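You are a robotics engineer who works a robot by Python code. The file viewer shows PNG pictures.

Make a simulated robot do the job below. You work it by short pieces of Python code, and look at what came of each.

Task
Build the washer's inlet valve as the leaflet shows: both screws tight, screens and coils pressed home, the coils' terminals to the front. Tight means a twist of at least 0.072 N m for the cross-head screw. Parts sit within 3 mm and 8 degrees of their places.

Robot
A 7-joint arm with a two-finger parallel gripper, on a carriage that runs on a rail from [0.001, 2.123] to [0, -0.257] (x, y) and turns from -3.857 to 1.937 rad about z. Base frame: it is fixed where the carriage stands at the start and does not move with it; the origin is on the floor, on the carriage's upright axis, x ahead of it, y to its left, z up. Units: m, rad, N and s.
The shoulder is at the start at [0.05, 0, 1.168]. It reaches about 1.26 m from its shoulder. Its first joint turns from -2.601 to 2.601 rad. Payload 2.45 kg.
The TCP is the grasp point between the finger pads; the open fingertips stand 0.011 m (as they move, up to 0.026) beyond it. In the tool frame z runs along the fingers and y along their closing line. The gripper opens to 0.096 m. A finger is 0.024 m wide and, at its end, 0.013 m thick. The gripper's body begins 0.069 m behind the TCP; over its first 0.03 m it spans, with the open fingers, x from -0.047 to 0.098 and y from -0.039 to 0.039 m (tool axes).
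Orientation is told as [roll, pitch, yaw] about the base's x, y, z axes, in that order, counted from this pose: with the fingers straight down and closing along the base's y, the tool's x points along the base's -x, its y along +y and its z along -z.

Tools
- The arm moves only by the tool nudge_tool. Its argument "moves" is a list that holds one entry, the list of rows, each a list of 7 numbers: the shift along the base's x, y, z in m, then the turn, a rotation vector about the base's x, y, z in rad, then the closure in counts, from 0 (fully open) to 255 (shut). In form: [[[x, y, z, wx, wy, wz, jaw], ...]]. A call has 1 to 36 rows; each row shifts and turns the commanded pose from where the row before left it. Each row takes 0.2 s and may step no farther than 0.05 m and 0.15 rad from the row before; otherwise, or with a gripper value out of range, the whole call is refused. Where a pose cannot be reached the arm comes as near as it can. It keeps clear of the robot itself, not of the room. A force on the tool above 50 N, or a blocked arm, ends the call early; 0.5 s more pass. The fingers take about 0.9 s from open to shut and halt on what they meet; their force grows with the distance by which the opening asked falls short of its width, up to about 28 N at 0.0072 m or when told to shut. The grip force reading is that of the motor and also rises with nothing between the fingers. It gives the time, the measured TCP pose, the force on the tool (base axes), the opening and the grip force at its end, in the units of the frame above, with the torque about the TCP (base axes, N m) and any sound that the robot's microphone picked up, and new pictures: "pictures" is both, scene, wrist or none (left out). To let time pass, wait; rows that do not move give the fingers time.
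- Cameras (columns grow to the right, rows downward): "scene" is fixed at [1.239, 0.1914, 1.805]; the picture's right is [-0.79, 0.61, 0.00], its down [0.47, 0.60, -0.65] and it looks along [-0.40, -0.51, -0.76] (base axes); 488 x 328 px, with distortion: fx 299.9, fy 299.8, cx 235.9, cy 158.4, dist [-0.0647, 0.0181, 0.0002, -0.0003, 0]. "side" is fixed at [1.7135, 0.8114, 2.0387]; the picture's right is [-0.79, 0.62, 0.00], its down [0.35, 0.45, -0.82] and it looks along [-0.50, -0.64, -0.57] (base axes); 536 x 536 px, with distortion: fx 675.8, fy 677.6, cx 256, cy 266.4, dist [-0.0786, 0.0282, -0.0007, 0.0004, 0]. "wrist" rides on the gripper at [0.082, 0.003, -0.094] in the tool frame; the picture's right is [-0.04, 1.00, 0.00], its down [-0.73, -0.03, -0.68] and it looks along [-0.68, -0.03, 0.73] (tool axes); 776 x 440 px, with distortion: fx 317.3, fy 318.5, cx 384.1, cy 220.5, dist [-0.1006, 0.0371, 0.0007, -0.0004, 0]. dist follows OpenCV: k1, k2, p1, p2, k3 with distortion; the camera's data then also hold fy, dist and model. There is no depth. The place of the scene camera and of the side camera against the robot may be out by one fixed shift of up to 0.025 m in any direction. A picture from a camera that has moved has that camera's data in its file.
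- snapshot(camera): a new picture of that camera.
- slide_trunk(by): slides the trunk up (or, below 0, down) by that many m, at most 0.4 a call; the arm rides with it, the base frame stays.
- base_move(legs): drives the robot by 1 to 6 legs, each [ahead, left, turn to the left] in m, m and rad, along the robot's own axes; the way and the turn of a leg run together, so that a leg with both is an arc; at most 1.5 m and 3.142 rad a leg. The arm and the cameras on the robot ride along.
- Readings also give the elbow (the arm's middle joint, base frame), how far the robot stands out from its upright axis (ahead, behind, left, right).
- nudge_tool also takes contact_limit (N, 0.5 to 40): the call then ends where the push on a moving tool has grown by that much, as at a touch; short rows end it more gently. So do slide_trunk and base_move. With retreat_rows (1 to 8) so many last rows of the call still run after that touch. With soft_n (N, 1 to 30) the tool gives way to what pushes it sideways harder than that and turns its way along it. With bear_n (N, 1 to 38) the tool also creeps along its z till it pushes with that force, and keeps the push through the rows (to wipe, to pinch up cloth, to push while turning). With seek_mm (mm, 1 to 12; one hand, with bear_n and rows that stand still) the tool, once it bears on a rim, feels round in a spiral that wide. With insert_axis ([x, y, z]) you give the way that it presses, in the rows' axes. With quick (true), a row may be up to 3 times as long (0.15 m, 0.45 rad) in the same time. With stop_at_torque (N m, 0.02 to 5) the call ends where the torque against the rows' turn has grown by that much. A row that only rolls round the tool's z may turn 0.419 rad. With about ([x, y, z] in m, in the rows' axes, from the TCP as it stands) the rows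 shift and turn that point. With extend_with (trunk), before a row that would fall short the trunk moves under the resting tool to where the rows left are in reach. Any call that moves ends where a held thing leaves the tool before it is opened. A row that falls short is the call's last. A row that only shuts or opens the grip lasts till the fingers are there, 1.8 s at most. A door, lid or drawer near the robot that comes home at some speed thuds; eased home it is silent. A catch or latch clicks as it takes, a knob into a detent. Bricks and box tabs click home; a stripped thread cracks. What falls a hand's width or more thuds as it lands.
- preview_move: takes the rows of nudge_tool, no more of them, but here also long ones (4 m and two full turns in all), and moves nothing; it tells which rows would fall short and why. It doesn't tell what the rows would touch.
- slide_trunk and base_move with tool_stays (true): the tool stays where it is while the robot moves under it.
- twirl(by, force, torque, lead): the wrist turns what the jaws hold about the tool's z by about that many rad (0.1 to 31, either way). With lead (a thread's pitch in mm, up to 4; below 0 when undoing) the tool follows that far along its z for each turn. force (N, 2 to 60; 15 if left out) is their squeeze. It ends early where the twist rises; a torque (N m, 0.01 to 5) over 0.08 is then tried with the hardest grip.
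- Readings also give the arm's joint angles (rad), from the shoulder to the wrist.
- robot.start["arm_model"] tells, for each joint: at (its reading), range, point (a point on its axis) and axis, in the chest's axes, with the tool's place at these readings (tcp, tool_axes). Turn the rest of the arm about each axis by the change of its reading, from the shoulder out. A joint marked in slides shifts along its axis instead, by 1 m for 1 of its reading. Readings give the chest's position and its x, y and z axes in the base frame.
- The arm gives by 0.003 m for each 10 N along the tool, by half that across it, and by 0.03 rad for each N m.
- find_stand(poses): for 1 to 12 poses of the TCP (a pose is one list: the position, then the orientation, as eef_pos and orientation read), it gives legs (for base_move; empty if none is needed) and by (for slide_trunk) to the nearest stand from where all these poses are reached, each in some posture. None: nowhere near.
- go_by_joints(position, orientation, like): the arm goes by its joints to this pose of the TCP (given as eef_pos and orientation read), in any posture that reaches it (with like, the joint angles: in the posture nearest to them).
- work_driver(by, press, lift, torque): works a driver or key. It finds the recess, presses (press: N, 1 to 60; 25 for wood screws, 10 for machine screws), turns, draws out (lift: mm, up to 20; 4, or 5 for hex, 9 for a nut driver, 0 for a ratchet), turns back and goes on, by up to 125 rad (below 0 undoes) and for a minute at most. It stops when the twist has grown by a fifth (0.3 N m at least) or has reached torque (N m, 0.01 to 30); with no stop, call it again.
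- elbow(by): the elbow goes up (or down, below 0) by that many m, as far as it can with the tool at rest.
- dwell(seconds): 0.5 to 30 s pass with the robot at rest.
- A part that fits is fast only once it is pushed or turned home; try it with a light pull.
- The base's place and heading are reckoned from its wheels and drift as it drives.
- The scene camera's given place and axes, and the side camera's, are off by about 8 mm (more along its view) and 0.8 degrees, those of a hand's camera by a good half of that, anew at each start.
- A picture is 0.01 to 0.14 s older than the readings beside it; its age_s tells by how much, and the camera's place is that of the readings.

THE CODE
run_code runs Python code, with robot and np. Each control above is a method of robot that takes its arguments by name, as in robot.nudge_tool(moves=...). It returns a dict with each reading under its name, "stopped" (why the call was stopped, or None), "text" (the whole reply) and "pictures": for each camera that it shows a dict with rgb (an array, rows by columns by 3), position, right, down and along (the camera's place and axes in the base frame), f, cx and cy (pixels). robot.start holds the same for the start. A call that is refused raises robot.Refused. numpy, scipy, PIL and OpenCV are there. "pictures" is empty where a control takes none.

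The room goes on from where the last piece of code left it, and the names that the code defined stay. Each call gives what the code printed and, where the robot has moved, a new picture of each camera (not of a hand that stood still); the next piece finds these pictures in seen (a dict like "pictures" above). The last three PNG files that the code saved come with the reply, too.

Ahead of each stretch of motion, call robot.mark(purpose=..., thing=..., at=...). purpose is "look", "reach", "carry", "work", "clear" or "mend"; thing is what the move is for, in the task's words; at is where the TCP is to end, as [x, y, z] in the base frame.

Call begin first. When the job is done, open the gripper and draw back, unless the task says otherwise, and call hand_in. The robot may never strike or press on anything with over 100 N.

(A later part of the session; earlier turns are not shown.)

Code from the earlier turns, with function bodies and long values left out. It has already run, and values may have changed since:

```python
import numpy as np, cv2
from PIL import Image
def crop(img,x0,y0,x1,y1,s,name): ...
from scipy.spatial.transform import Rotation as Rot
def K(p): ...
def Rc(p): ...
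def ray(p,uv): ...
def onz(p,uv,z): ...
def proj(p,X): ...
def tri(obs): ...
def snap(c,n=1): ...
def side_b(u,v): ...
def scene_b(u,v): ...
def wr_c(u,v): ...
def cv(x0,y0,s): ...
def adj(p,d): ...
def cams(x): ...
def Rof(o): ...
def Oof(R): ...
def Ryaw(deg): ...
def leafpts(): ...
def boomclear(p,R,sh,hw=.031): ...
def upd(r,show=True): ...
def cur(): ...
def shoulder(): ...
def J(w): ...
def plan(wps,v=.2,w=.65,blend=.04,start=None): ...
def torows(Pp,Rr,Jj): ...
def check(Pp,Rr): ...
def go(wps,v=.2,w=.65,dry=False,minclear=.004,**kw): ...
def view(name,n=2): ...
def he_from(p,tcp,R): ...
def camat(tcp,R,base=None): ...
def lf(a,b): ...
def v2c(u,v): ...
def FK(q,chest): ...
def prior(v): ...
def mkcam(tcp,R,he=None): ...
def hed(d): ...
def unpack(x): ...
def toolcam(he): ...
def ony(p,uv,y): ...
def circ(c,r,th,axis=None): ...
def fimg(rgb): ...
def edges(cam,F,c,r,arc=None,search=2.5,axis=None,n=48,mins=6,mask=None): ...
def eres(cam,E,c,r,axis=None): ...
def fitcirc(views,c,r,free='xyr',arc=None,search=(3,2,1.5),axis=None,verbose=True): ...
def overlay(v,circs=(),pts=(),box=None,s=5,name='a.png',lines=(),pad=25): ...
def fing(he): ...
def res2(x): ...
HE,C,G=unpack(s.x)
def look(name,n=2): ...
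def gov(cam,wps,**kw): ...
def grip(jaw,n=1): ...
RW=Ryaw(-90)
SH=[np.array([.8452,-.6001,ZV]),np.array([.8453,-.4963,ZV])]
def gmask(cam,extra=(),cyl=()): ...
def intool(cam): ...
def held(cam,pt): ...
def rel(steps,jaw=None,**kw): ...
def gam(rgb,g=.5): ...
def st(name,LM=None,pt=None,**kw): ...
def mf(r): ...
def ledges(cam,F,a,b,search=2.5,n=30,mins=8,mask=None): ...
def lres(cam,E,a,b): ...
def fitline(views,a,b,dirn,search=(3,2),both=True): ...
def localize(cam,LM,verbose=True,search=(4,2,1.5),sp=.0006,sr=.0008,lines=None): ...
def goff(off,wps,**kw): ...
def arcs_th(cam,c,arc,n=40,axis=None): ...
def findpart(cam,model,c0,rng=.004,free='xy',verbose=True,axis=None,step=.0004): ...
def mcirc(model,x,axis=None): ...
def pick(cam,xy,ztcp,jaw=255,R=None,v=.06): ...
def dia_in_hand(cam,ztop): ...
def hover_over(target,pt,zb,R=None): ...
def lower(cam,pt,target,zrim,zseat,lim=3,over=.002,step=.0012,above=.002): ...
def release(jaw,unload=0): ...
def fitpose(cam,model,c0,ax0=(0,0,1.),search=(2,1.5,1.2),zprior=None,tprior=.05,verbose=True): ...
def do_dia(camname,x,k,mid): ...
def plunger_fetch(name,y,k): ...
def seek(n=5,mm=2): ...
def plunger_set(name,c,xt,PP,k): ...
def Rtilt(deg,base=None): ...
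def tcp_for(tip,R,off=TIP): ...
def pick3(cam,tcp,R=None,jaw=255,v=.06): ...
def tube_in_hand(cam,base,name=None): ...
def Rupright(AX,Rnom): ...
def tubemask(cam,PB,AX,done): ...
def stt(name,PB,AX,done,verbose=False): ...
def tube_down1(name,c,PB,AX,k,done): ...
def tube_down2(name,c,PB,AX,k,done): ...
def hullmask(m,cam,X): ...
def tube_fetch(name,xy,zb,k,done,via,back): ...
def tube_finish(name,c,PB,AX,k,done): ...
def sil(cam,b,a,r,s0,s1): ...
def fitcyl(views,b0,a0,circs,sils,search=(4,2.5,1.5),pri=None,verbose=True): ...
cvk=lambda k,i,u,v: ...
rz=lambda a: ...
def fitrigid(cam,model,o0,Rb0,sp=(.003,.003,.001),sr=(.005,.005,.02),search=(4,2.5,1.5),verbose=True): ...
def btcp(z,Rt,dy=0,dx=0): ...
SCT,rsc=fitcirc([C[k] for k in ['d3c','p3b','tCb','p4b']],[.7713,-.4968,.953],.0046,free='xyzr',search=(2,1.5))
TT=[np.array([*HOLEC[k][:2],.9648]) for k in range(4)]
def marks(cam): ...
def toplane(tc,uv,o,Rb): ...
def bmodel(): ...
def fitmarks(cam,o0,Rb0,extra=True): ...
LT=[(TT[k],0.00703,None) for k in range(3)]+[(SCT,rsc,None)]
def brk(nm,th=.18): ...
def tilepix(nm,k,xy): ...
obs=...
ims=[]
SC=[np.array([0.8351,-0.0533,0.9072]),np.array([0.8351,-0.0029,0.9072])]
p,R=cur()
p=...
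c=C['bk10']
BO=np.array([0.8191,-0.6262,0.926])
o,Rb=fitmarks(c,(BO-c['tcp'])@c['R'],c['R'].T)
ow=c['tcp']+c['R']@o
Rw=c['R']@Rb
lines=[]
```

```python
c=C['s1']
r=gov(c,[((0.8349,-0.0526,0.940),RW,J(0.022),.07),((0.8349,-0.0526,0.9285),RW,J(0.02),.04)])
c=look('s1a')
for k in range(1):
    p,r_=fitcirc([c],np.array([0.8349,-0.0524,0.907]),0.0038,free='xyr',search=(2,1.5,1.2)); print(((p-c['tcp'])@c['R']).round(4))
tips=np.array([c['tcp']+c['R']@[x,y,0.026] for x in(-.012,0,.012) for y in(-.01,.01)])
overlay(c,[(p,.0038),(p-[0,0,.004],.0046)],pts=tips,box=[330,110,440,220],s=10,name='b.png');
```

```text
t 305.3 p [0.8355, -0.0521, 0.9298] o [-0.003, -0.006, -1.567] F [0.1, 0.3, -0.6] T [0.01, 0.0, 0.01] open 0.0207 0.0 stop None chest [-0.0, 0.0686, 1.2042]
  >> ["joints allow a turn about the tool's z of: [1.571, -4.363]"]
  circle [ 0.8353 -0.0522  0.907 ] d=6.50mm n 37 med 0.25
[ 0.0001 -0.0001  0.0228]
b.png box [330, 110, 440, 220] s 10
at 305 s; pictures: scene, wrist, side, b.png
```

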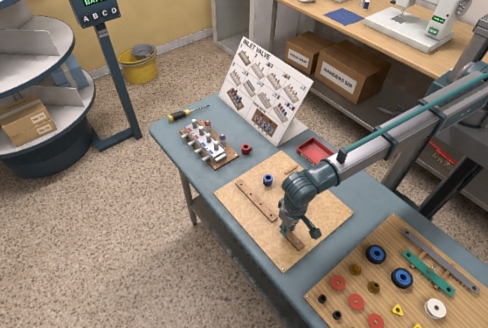

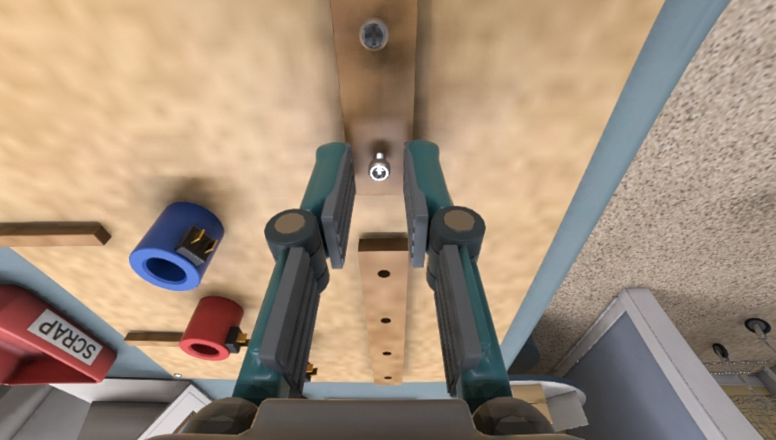

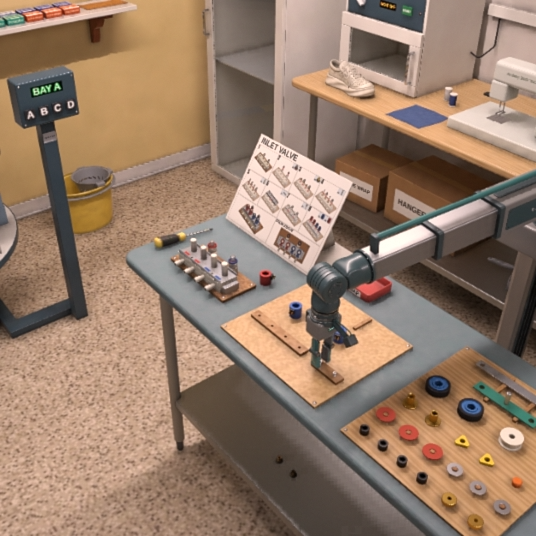

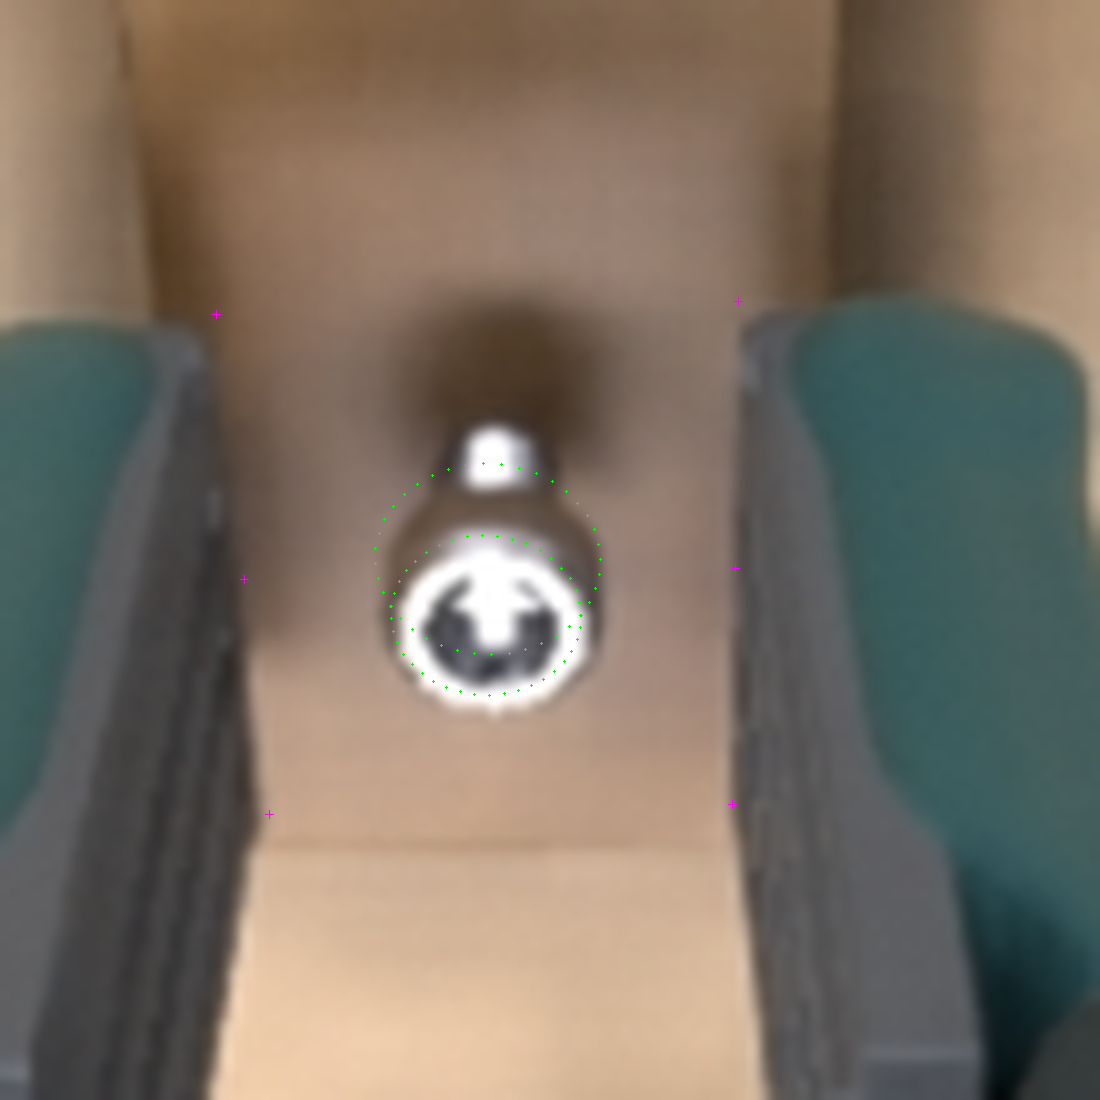

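```python
r=rel([((0,0,-0.002),1),((0,0,0),1)])
r=grip(255)
c=look('s1b')
p,r_=fitcirc([c],np.array([0.8353,-0.0528,0.907]),0.0038,free='xyr',search=(2,1.5,1.2)); print(((p-c['tcp'])@c['R']).round(4))
robot.mark(purpose='carry',thing='screw',at=[0.8452,-0.6001,0.962])
r=rel([((0,0,0.004),1),((0,0,0.008),1),((0,0,0.014),1)])
c=look('s1c')
Image.fromarray(np.hstack([cv2.resize(C[n_]['rgb'][120:200,345:415],None,fx=11,fy=11,interpolation=cv2.INTER_LANCZOS4) for n_ in ['s1b','s1c']])).save('b.png')
```

```text
t 305.9 p [0.8353, -0.0527, 0.9276] o [-0.003, -0.006, -1.567] F [-0.6, -0.8, -0.6] T [0.01, -0.02, 0.02] open 0.0207 0.0 stop None chest [-0.0, 0.0686, 1.2042]
  >> ["joints allow a turn about the tool's z of: [1.571, -4.363]"]
t 306.7 p [0.8352, -0.0528, 0.9277] o [-0.003, -0.006, -1.567] F [0.0, 1.0, 0.6] T [0.01, 0.02, 0.0] open 0.009 27.6 stop None chest [-0.0, 0.0685, 1.2042]
  >> ['mean force: [-0.01, 0.35, 0.05]', "joints allow a turn about the tool's z of: [1.571, -4.363]"]
  circle [ 0.8349 -0.0534  0.907 ] d=7.61mm n 47 med 0.12
[-0.0012 -0.0002  0.0204]
t 307.8 p [0.8351, -0.0507, 0.9533] o [-0.003, -0.007, -1.568] F [0.7, 1.0, -1.1] T [0.0, 0.02, -0.02] open 0.009 27.3 stop None chest [-0.0, 0.0686, 1.2042]
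  >> ["joints allow a turn about the tool's z of: [1.571, -4.363]"]
at 308 s; pictures: scene, wrist, side, b.png
```

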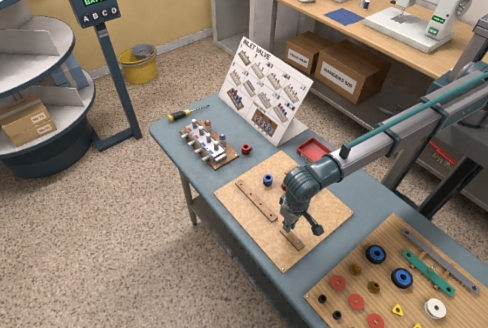

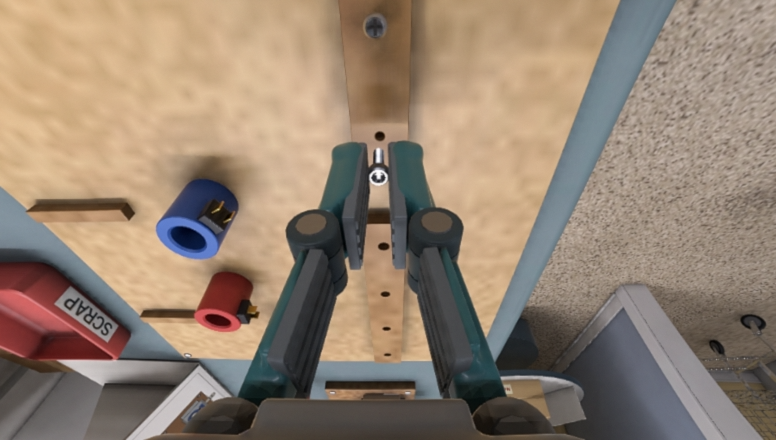

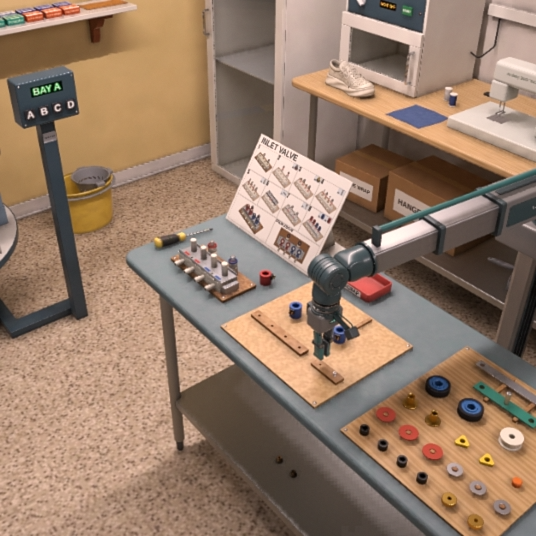

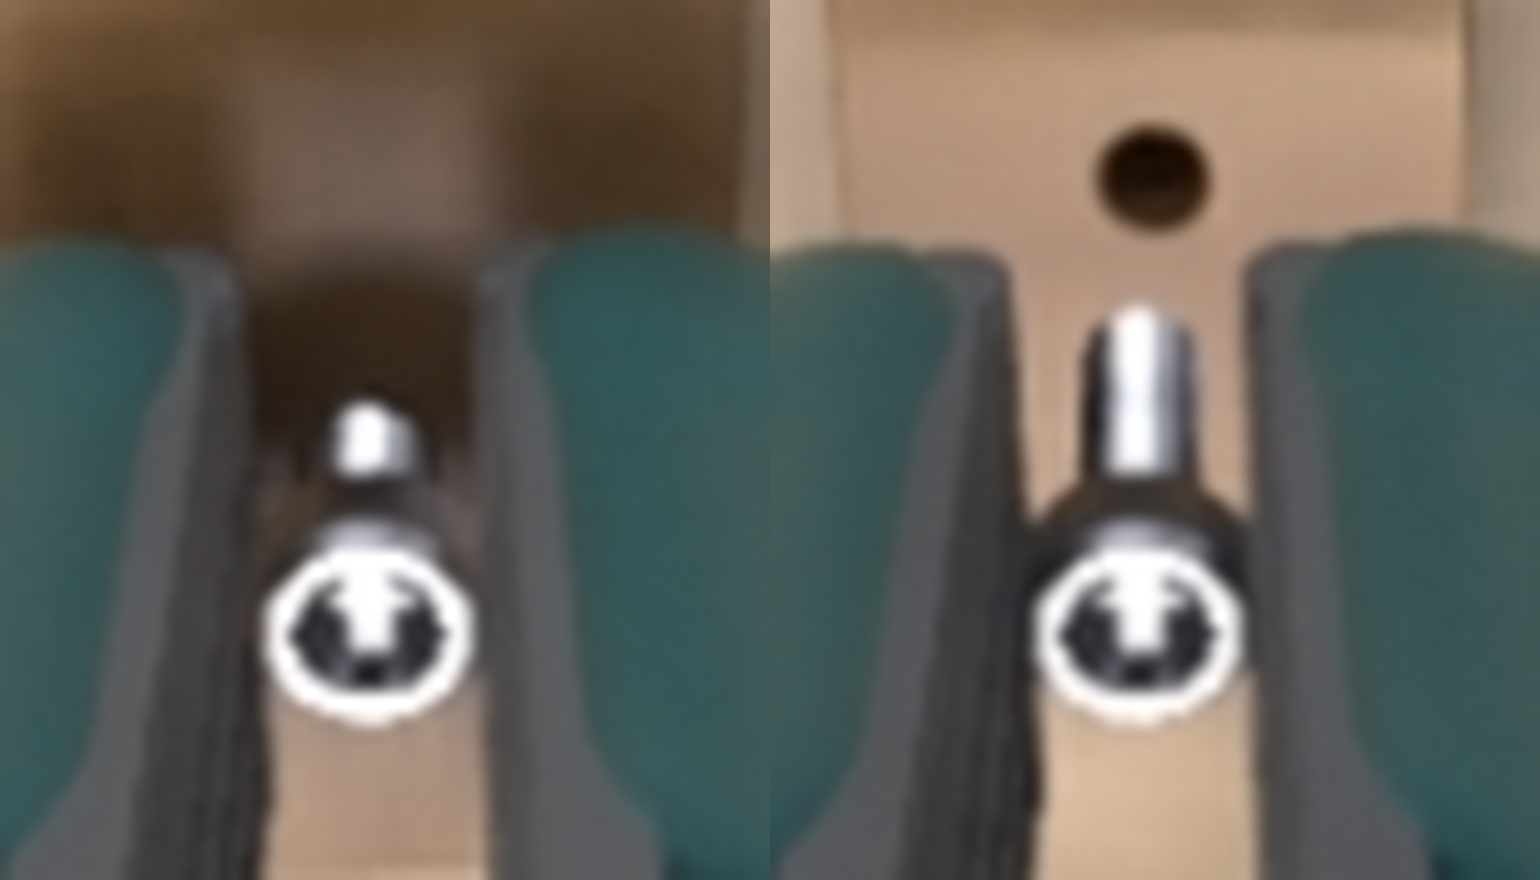

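```python
def screw_inhand(cb,cc,ztop=0.907):
    ph,r_=fitcirc([cb],held(cb,[-.001,0,.0204])*[1,1,0]+[0,0,ztop],0.0038,free='xyr',search=(2,1.5,1.2),verbose=False)
    h=(ph-cb['tcp'])@cb['R']; ax=np.array([0,0,-1.])@cb['R']; t=intool(cc)
    h,r_=fitcirc([t],h,r_,free='xy',search=(1.5,1.2),axis=-ax,verbose=False)
    return h,ax
HS,AS=screw_inhand(C['s1b'],C['s1c']); print(HS.round(4),AS.round(4))
t=intool(C['s1c'])
ims=[overlay(t,[(HS,.0038,-AS),(HS+AS*.004,.0045,-AS),(HS+AS*L,.0025,-AS)],box=[362,138,396,190],s=14,name=None) for L in (.018,.019,.020)]
Image.fromarray(np.hstack(ims)).save('a.png')
fitcirc([C['s1c']],np.array([0.8349,-0.0527,0.896]),0.0028,free='xyr',search=(2,1.5,1.2))
PT=HS+AS*.019
tgt=hover_over(SH[0],PT,0.9255+.006); print(tgt)
p,_=cur()
wps=[((p[0],p[1]-.04,1.015),RW,None),((0.8452,-0.55,1.025),RW,None),((tgt[0],tgt[1],1.015),RW,None,.12),(tgt,RW,None,.08)]
r=go(wps,v=.24)
c=look('s1d'); gmask(c,extra=[(HS,.005,.02)])
Image.fromarray(cv2.resize(c['rgb'][0:260,220:480],None,fx=5,fy=5,interpolation=cv2.INTER_LANCZOS4)).save('b.png')
```

```text
[-0.0012 -0.0002  0.0204] [0.0059 0.0037 1.    ]
  circle [ 0.8349 -0.0532  0.896 ] d=4.92mm n 48 med 0.05
[ 0.84529476 -0.59898573  0.97085721]
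t 311.8 p [0.8432, -0.6005, 0.9717] o [0.002, 0.006, -1.575] F [0.5, -0.1, -0.4] T [0.01, 0.0, -0.01] open 0.009 28.1 stop None chest [-0.0, 0.0685, 1.2042]
  >> ["joints allow a turn about the tool's z of: [2.094, -3.84]"]
at 312 s; pictures: scene, wrist, side, a.png, b.png
```

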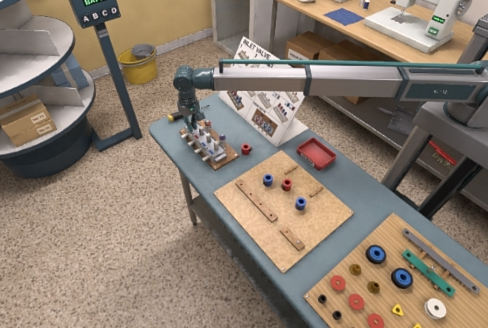

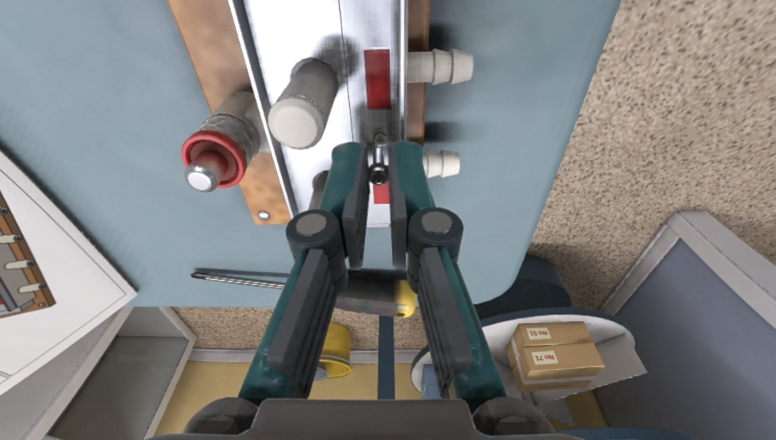

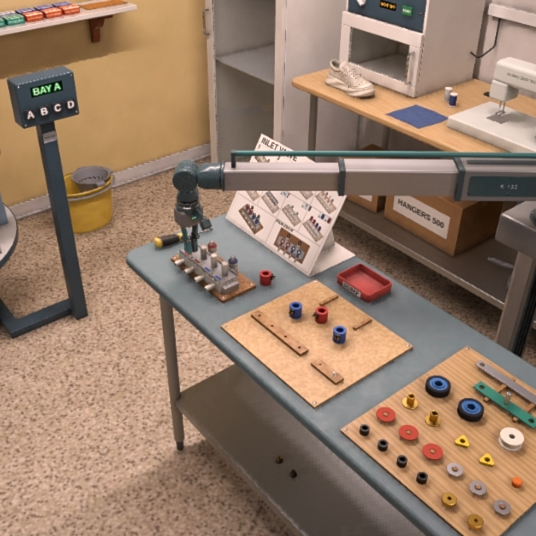

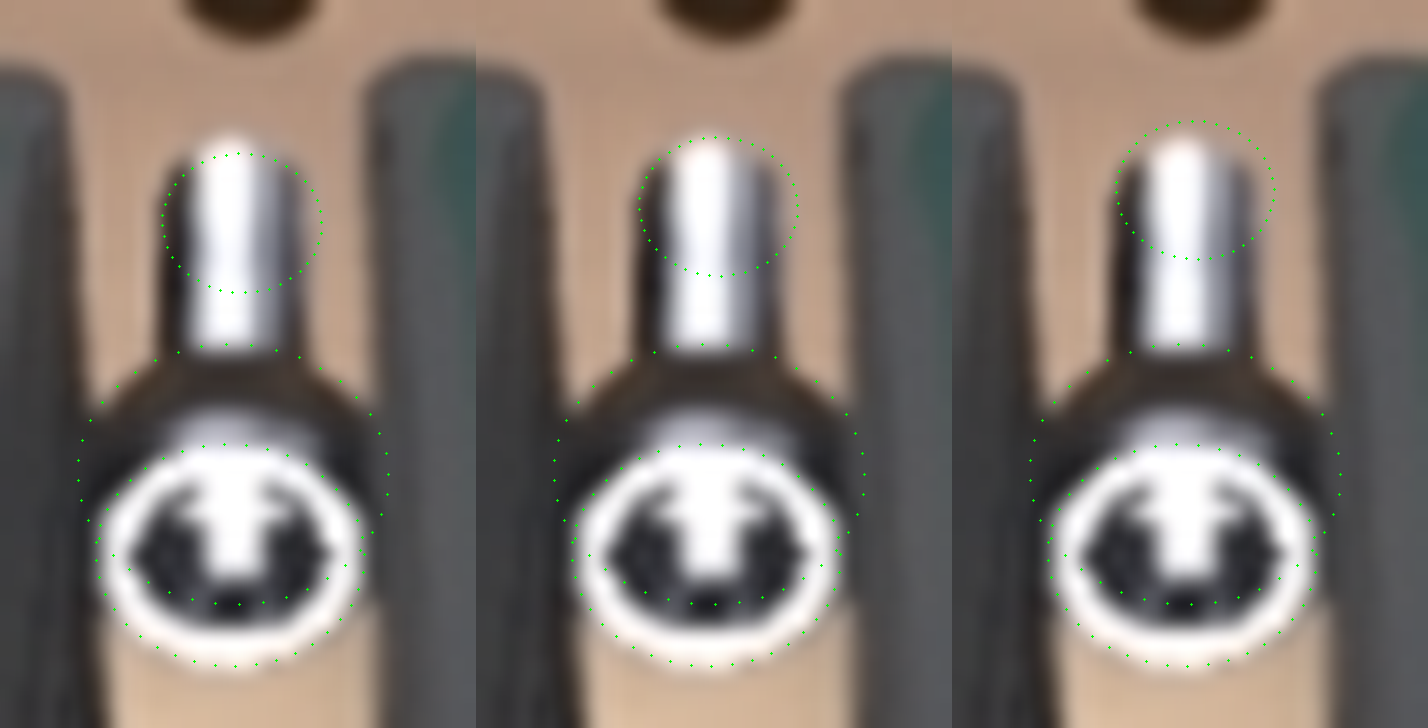

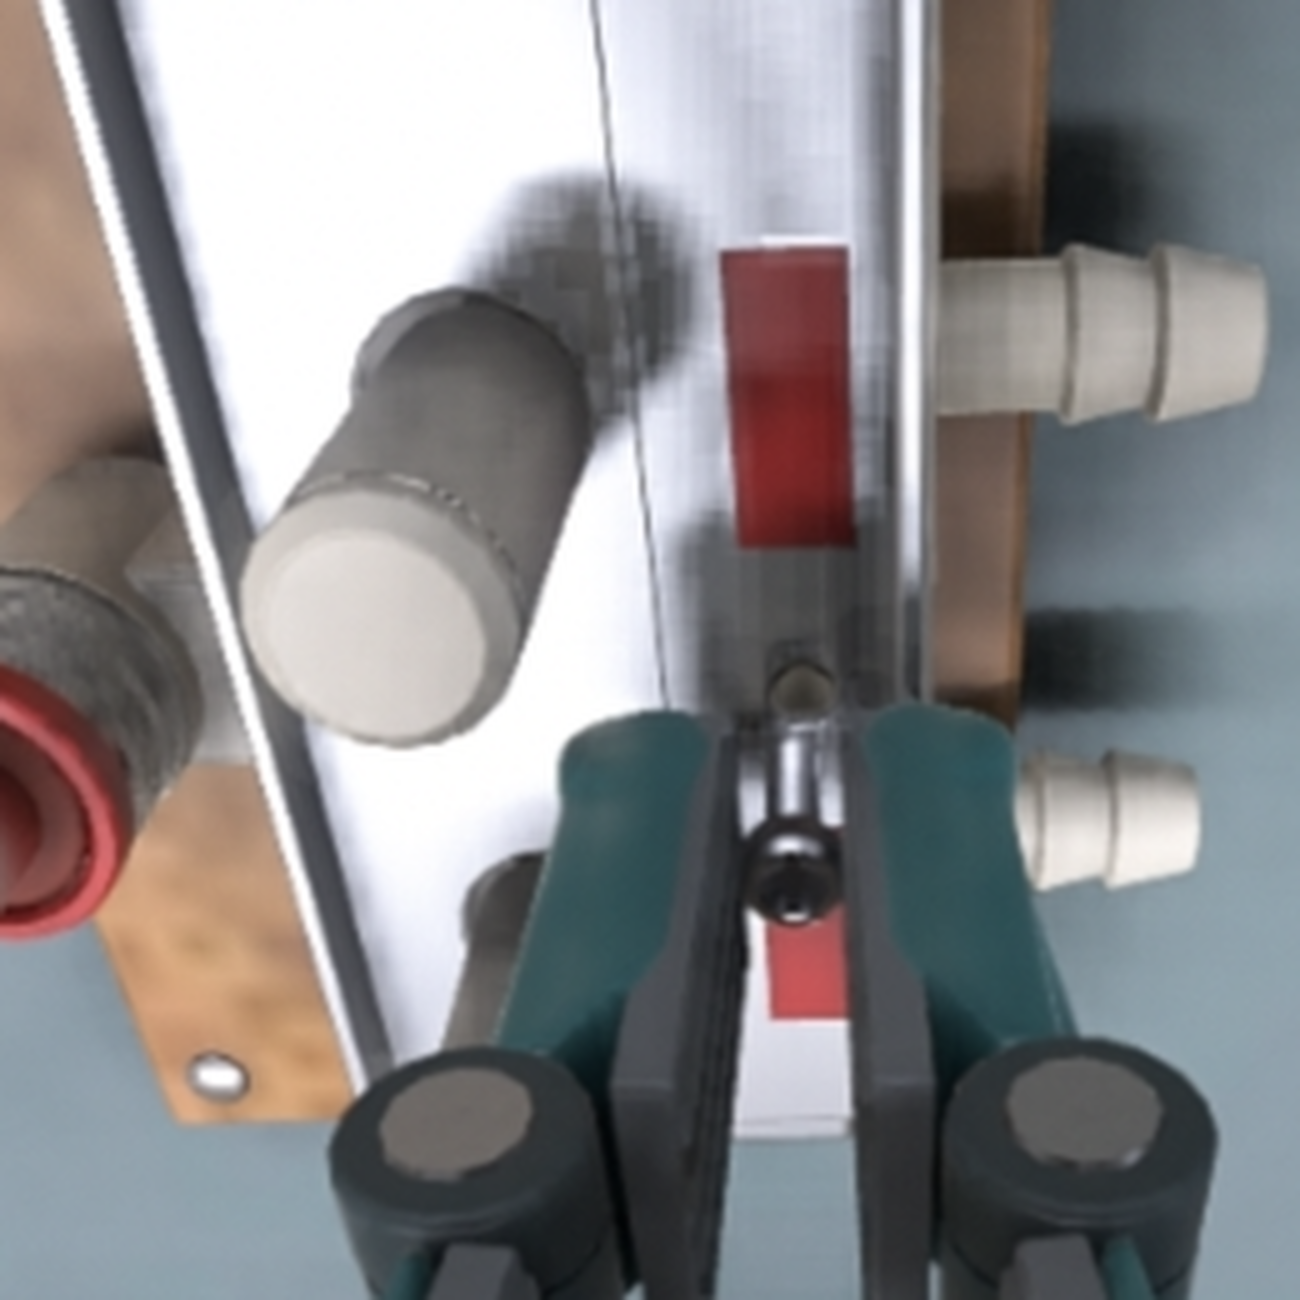

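```python
SCT1=np.array([0.7712,-0.6003,SCT[2]])
LT2=[(TT[k],0.00703,None) for k in range(4)]+[(SCT,rsc,None),(SCT1,rsc,None)]
PT=HS+AS*.0195+[0,-.0002,0]
c=C['s1d']; localize(c,[LT2[1],LT2[5]],lines=[],search=(4,2,1.5))
ph,r_=fitcirc([c],np.r_[SH[0][:2],0.9255],0.0031,free='xyr',search=(2,1.5,1.2))
print('tip',held(c,PT).round(4))
a=overlay(c,[(ph,r_),(SH[0],.00255),(held(c,PT),.00225)],box=[362,122,398,172],s=18,name=None)
Image.fromarray(a).save('a.png')
overlay(c,[(l[0],l[1]) for l in LT2],box=[170,40,420,220],s=5,name='b.png');
```

```text
loc d [-0.16 -1.11  0.17  0.12 -0.1  -3.02] n [36, 47] med [0.17, 0.18] tcp [ 0.844  -0.6016  0.9723]
  circle [ 0.8446 -0.5999  0.9255] d=5.51mm n 23 med 0.16
tip [ 0.8438 -0.6024  0.9325]
b.png box [170, 40, 420, 220] s 5
at 312 s; pictures: a.png, b.png
```

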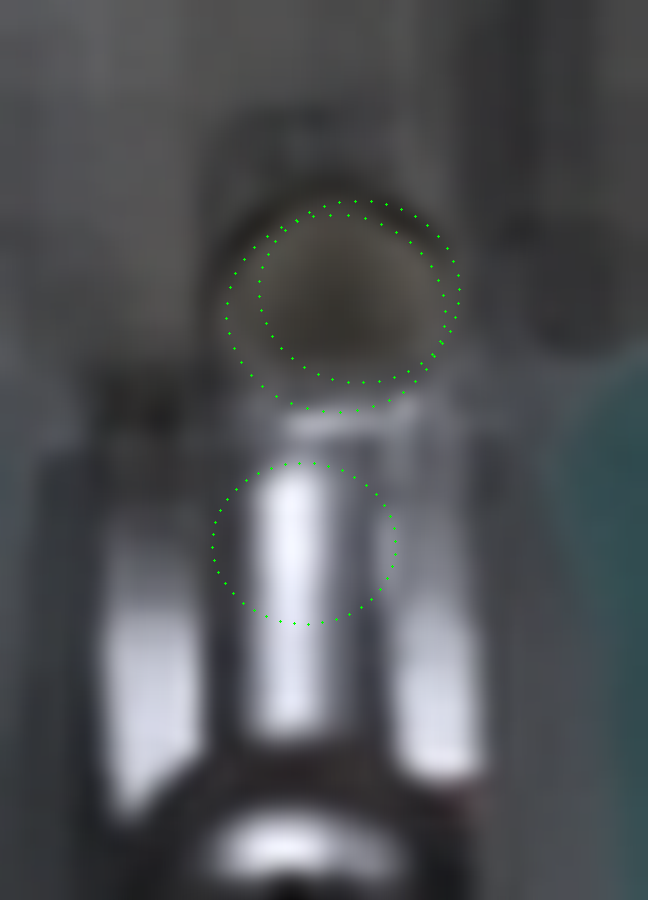

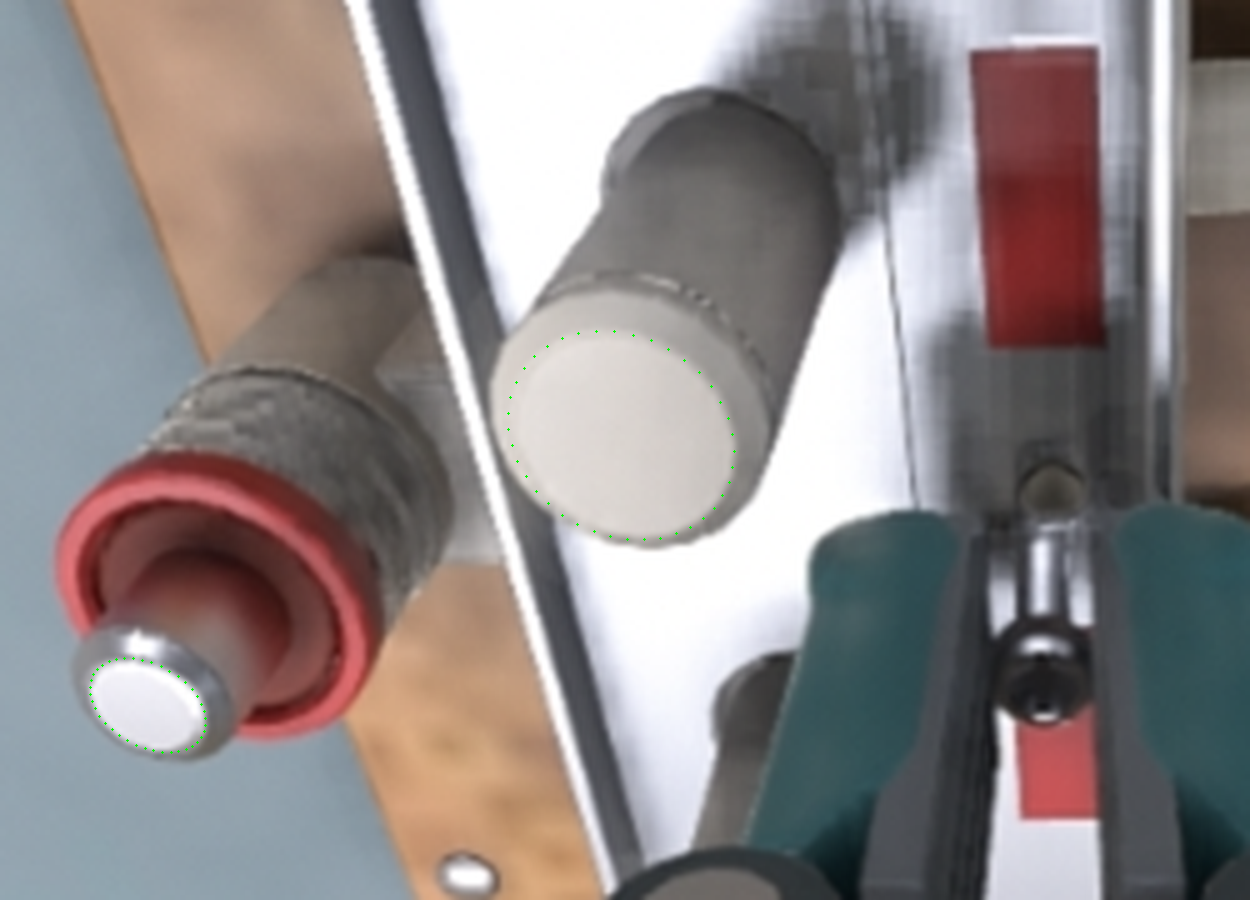

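```python
r=rel([((0.0011,0.0022,-0.0025),1),((0,0,-0.0025),1),((0,0,0),1)])
def scr(nm,k=0,n=3):
    c=look(nm,n); gmask(c,extra=[(HS,.005,.02)])
    LM=[LT2[1],LT2[5]] if k==0 else [LT2[3],LT2[4],LT2[1]]
    localize(c,LM,lines=[],search=(4,2,1.5)); print('tip',held(c,PT).round(4),'off',((held(c,PT)-SH[k])*1000).round(2))
    a=overlay(c,[(SH[k],.00255),(held(c,PT),.00225)],box=[360,122,400,192],s=16,name=None)
    b=overlay(c,[],box=[360,122,400,192],s=16,name=None)
    Image.fromarray(np.hstack([a,(255*(b/255)**.6).astype(np.uint8)])).save('a.png'); return c
c=scr('s1e')
```

```text
t 312.5 p [0.8456, -0.5996, 0.9664] o [0.002, 0.006, -1.575] F [-0.1, 0.7, 0.4] T [0.02, -0.02, 0.06] open 0.009 28.2 stop None chest [-0.0, 0.0685, 1.2042]
  >> ["joints allow a turn about the tool's z of: [2.094, -3.84]"]
  loc d [-0.84 -0.2  -0.3   0.    0.04 -5.3 ] n [36, 48] med [0.15, 0.14] tcp [ 0.8451 -0.5994  0.9661]
tip [ 0.8449 -0.6002  0.9262] off [-0.3  -0.13  2.24]
at 313 s; pictures: scene, wrist, side, a.png
```

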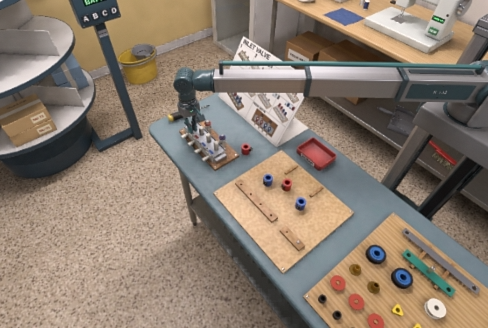

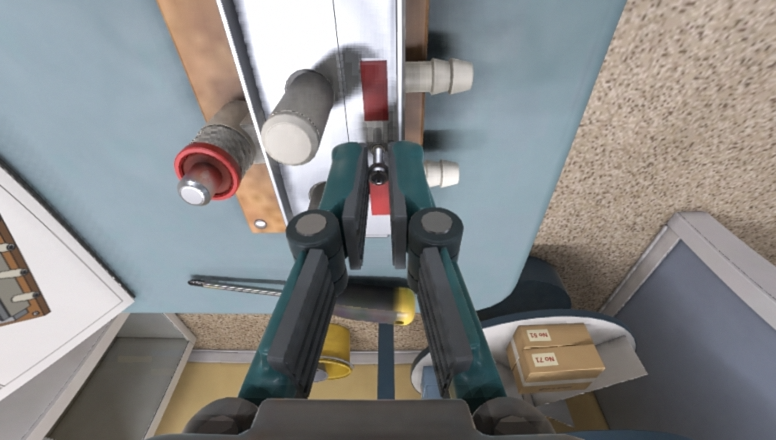

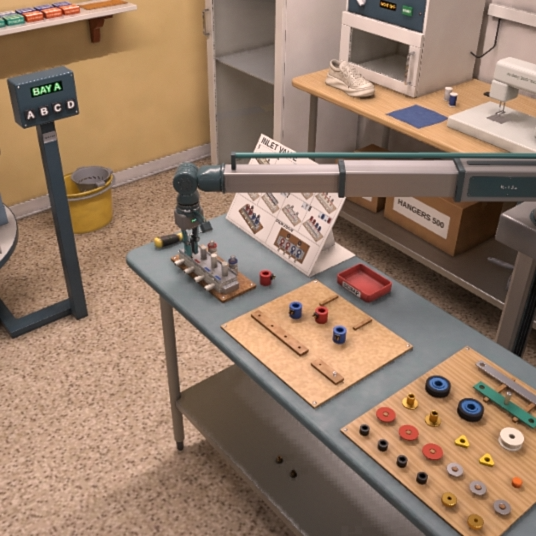

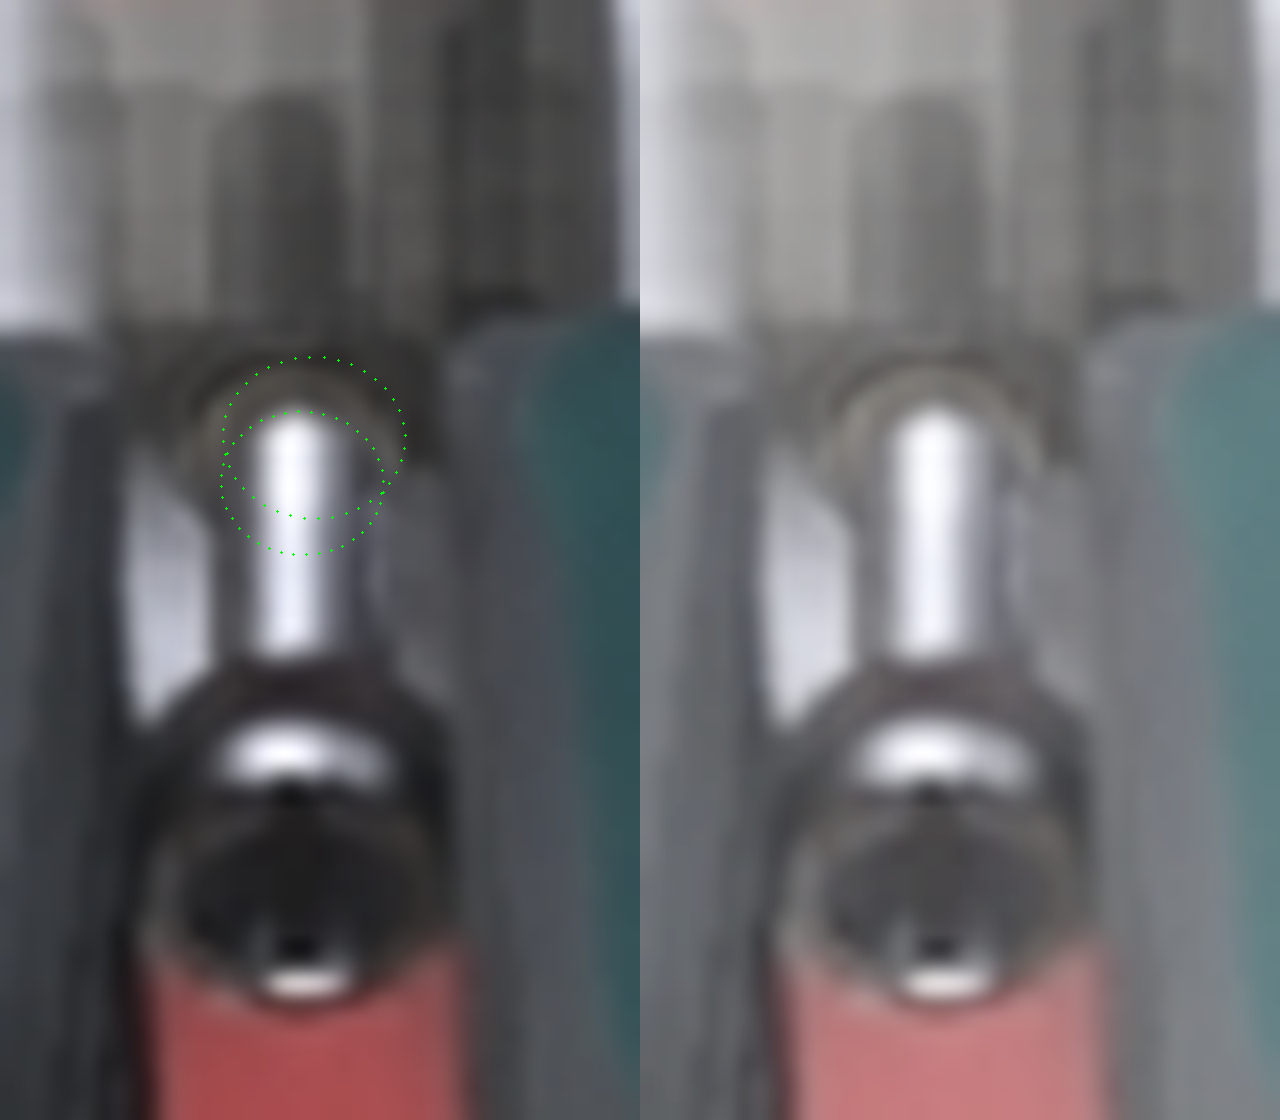

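```python
r=rel([((0,0,-0.0065),7),((0,0,0),1)],contact_limit=2.5)
c=scr('s1f')
```

```text
t 314.3 p [0.8469, -0.5974, 0.9599] o [0.002, 0.004, -1.575] F [-1.2, -0.2, 0.4] T [-0.05, 0.01, 0.01] open 0.009 28.0 stop None chest [-0.0001, 0.0685, 1.2042]
  >> ["joints allow a turn about the tool's z of: [2.094, -3.84]"]
  loc d [-0.07 -0.28  1.13 -0.05 -0.01 -9.66] n [17, 48] med [0.43, 0.2] tcp [ 0.8466 -0.5987  0.9617]
tip [ 0.8463 -0.5997  0.9218] off [ 1.14  0.43 -2.21]
at 314 s; pictures: scene, wrist, side, a.png
```

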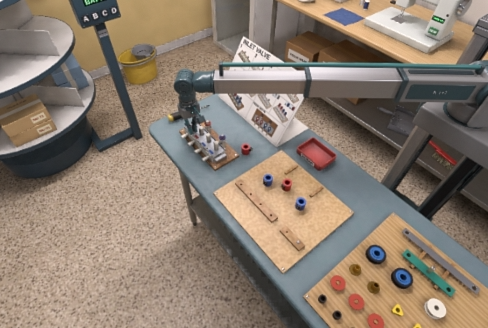

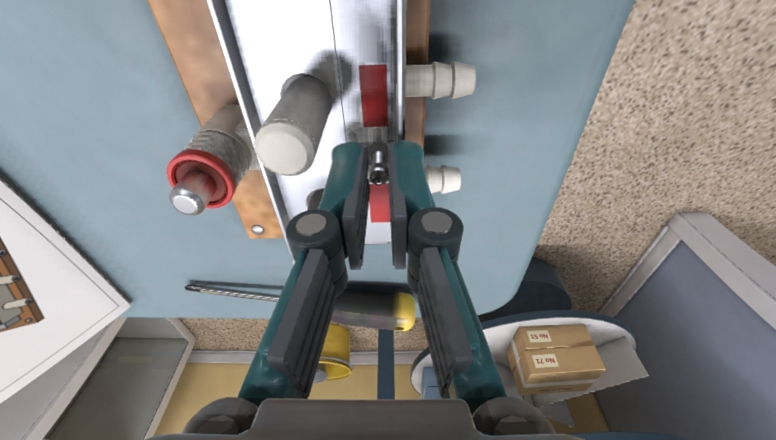

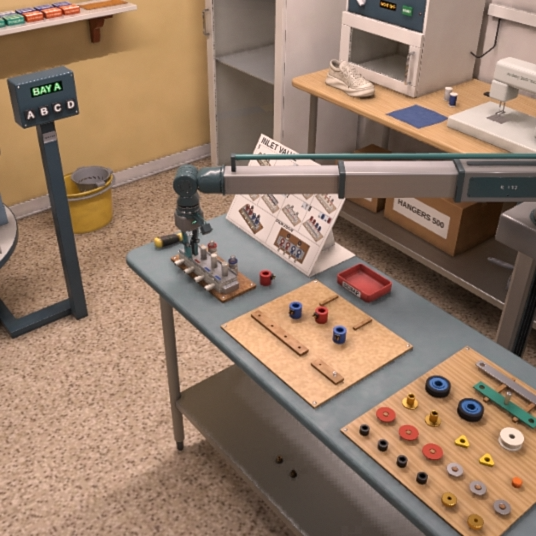

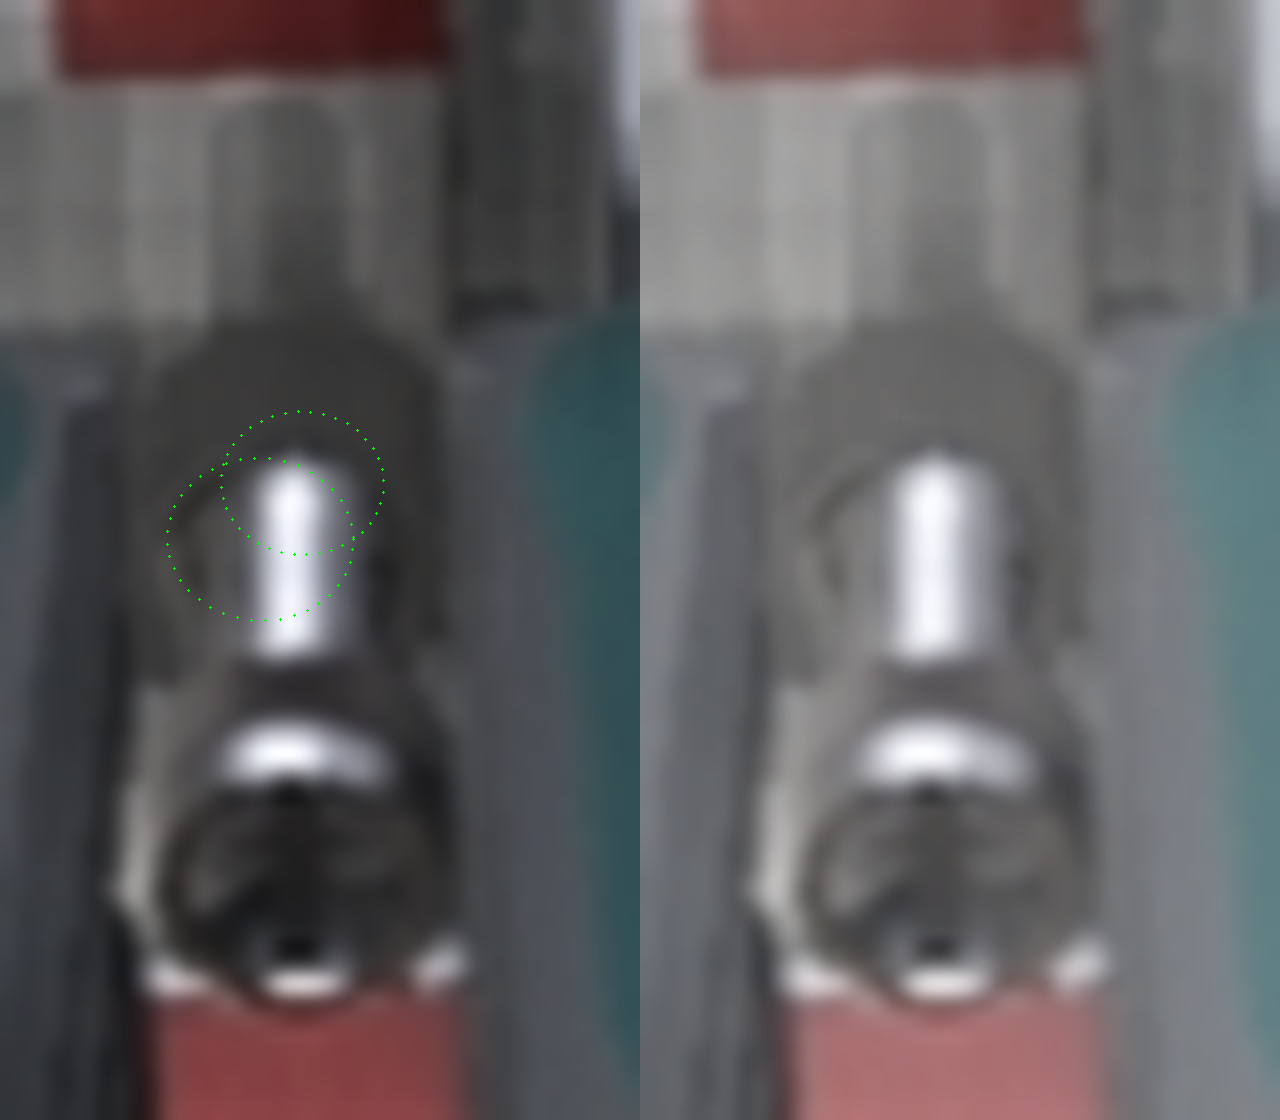

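```python
r=rel([((-0.0006,-0.0004,-0.001),1),((0,0,-0.003),4),((0,0,0),1)],contact_limit=2.5)
c=scr('s1g')
```

```text
t 315.6 p [0.847, -0.5975, 0.9597] o [0.002, 0.004, -1.575] F [0.3, 0.0, 0.2] T [-0.05, 0.0, -0.03] open 0.009 28.1 stop stopped in row 4: the force on the tool changed by as much as was asked; the commanded pose now lies on the row's line, as far along as the tool got chest [-0.0001, 0.0686, 1.2041]
  >> ["joints allow a turn about the tool's z of: [2.094, -3.84]", "stopped in row 4: the force on the tool changed by as much as was asked; the commanded pose now lies on the row's line, as far along as the tool got"]
  loc d [ -0.26  -0.62   0.77  -0.09   0.05 -13.3 ] n [17, 48] med [0.45, 0.22] tcp [ 0.8465 -0.5991  0.9611]
tip [ 0.8463 -0.6     0.9212] off [ 1.06  0.08 -2.77]
at 316 s; pictures: scene, wrist, side, a.png
```

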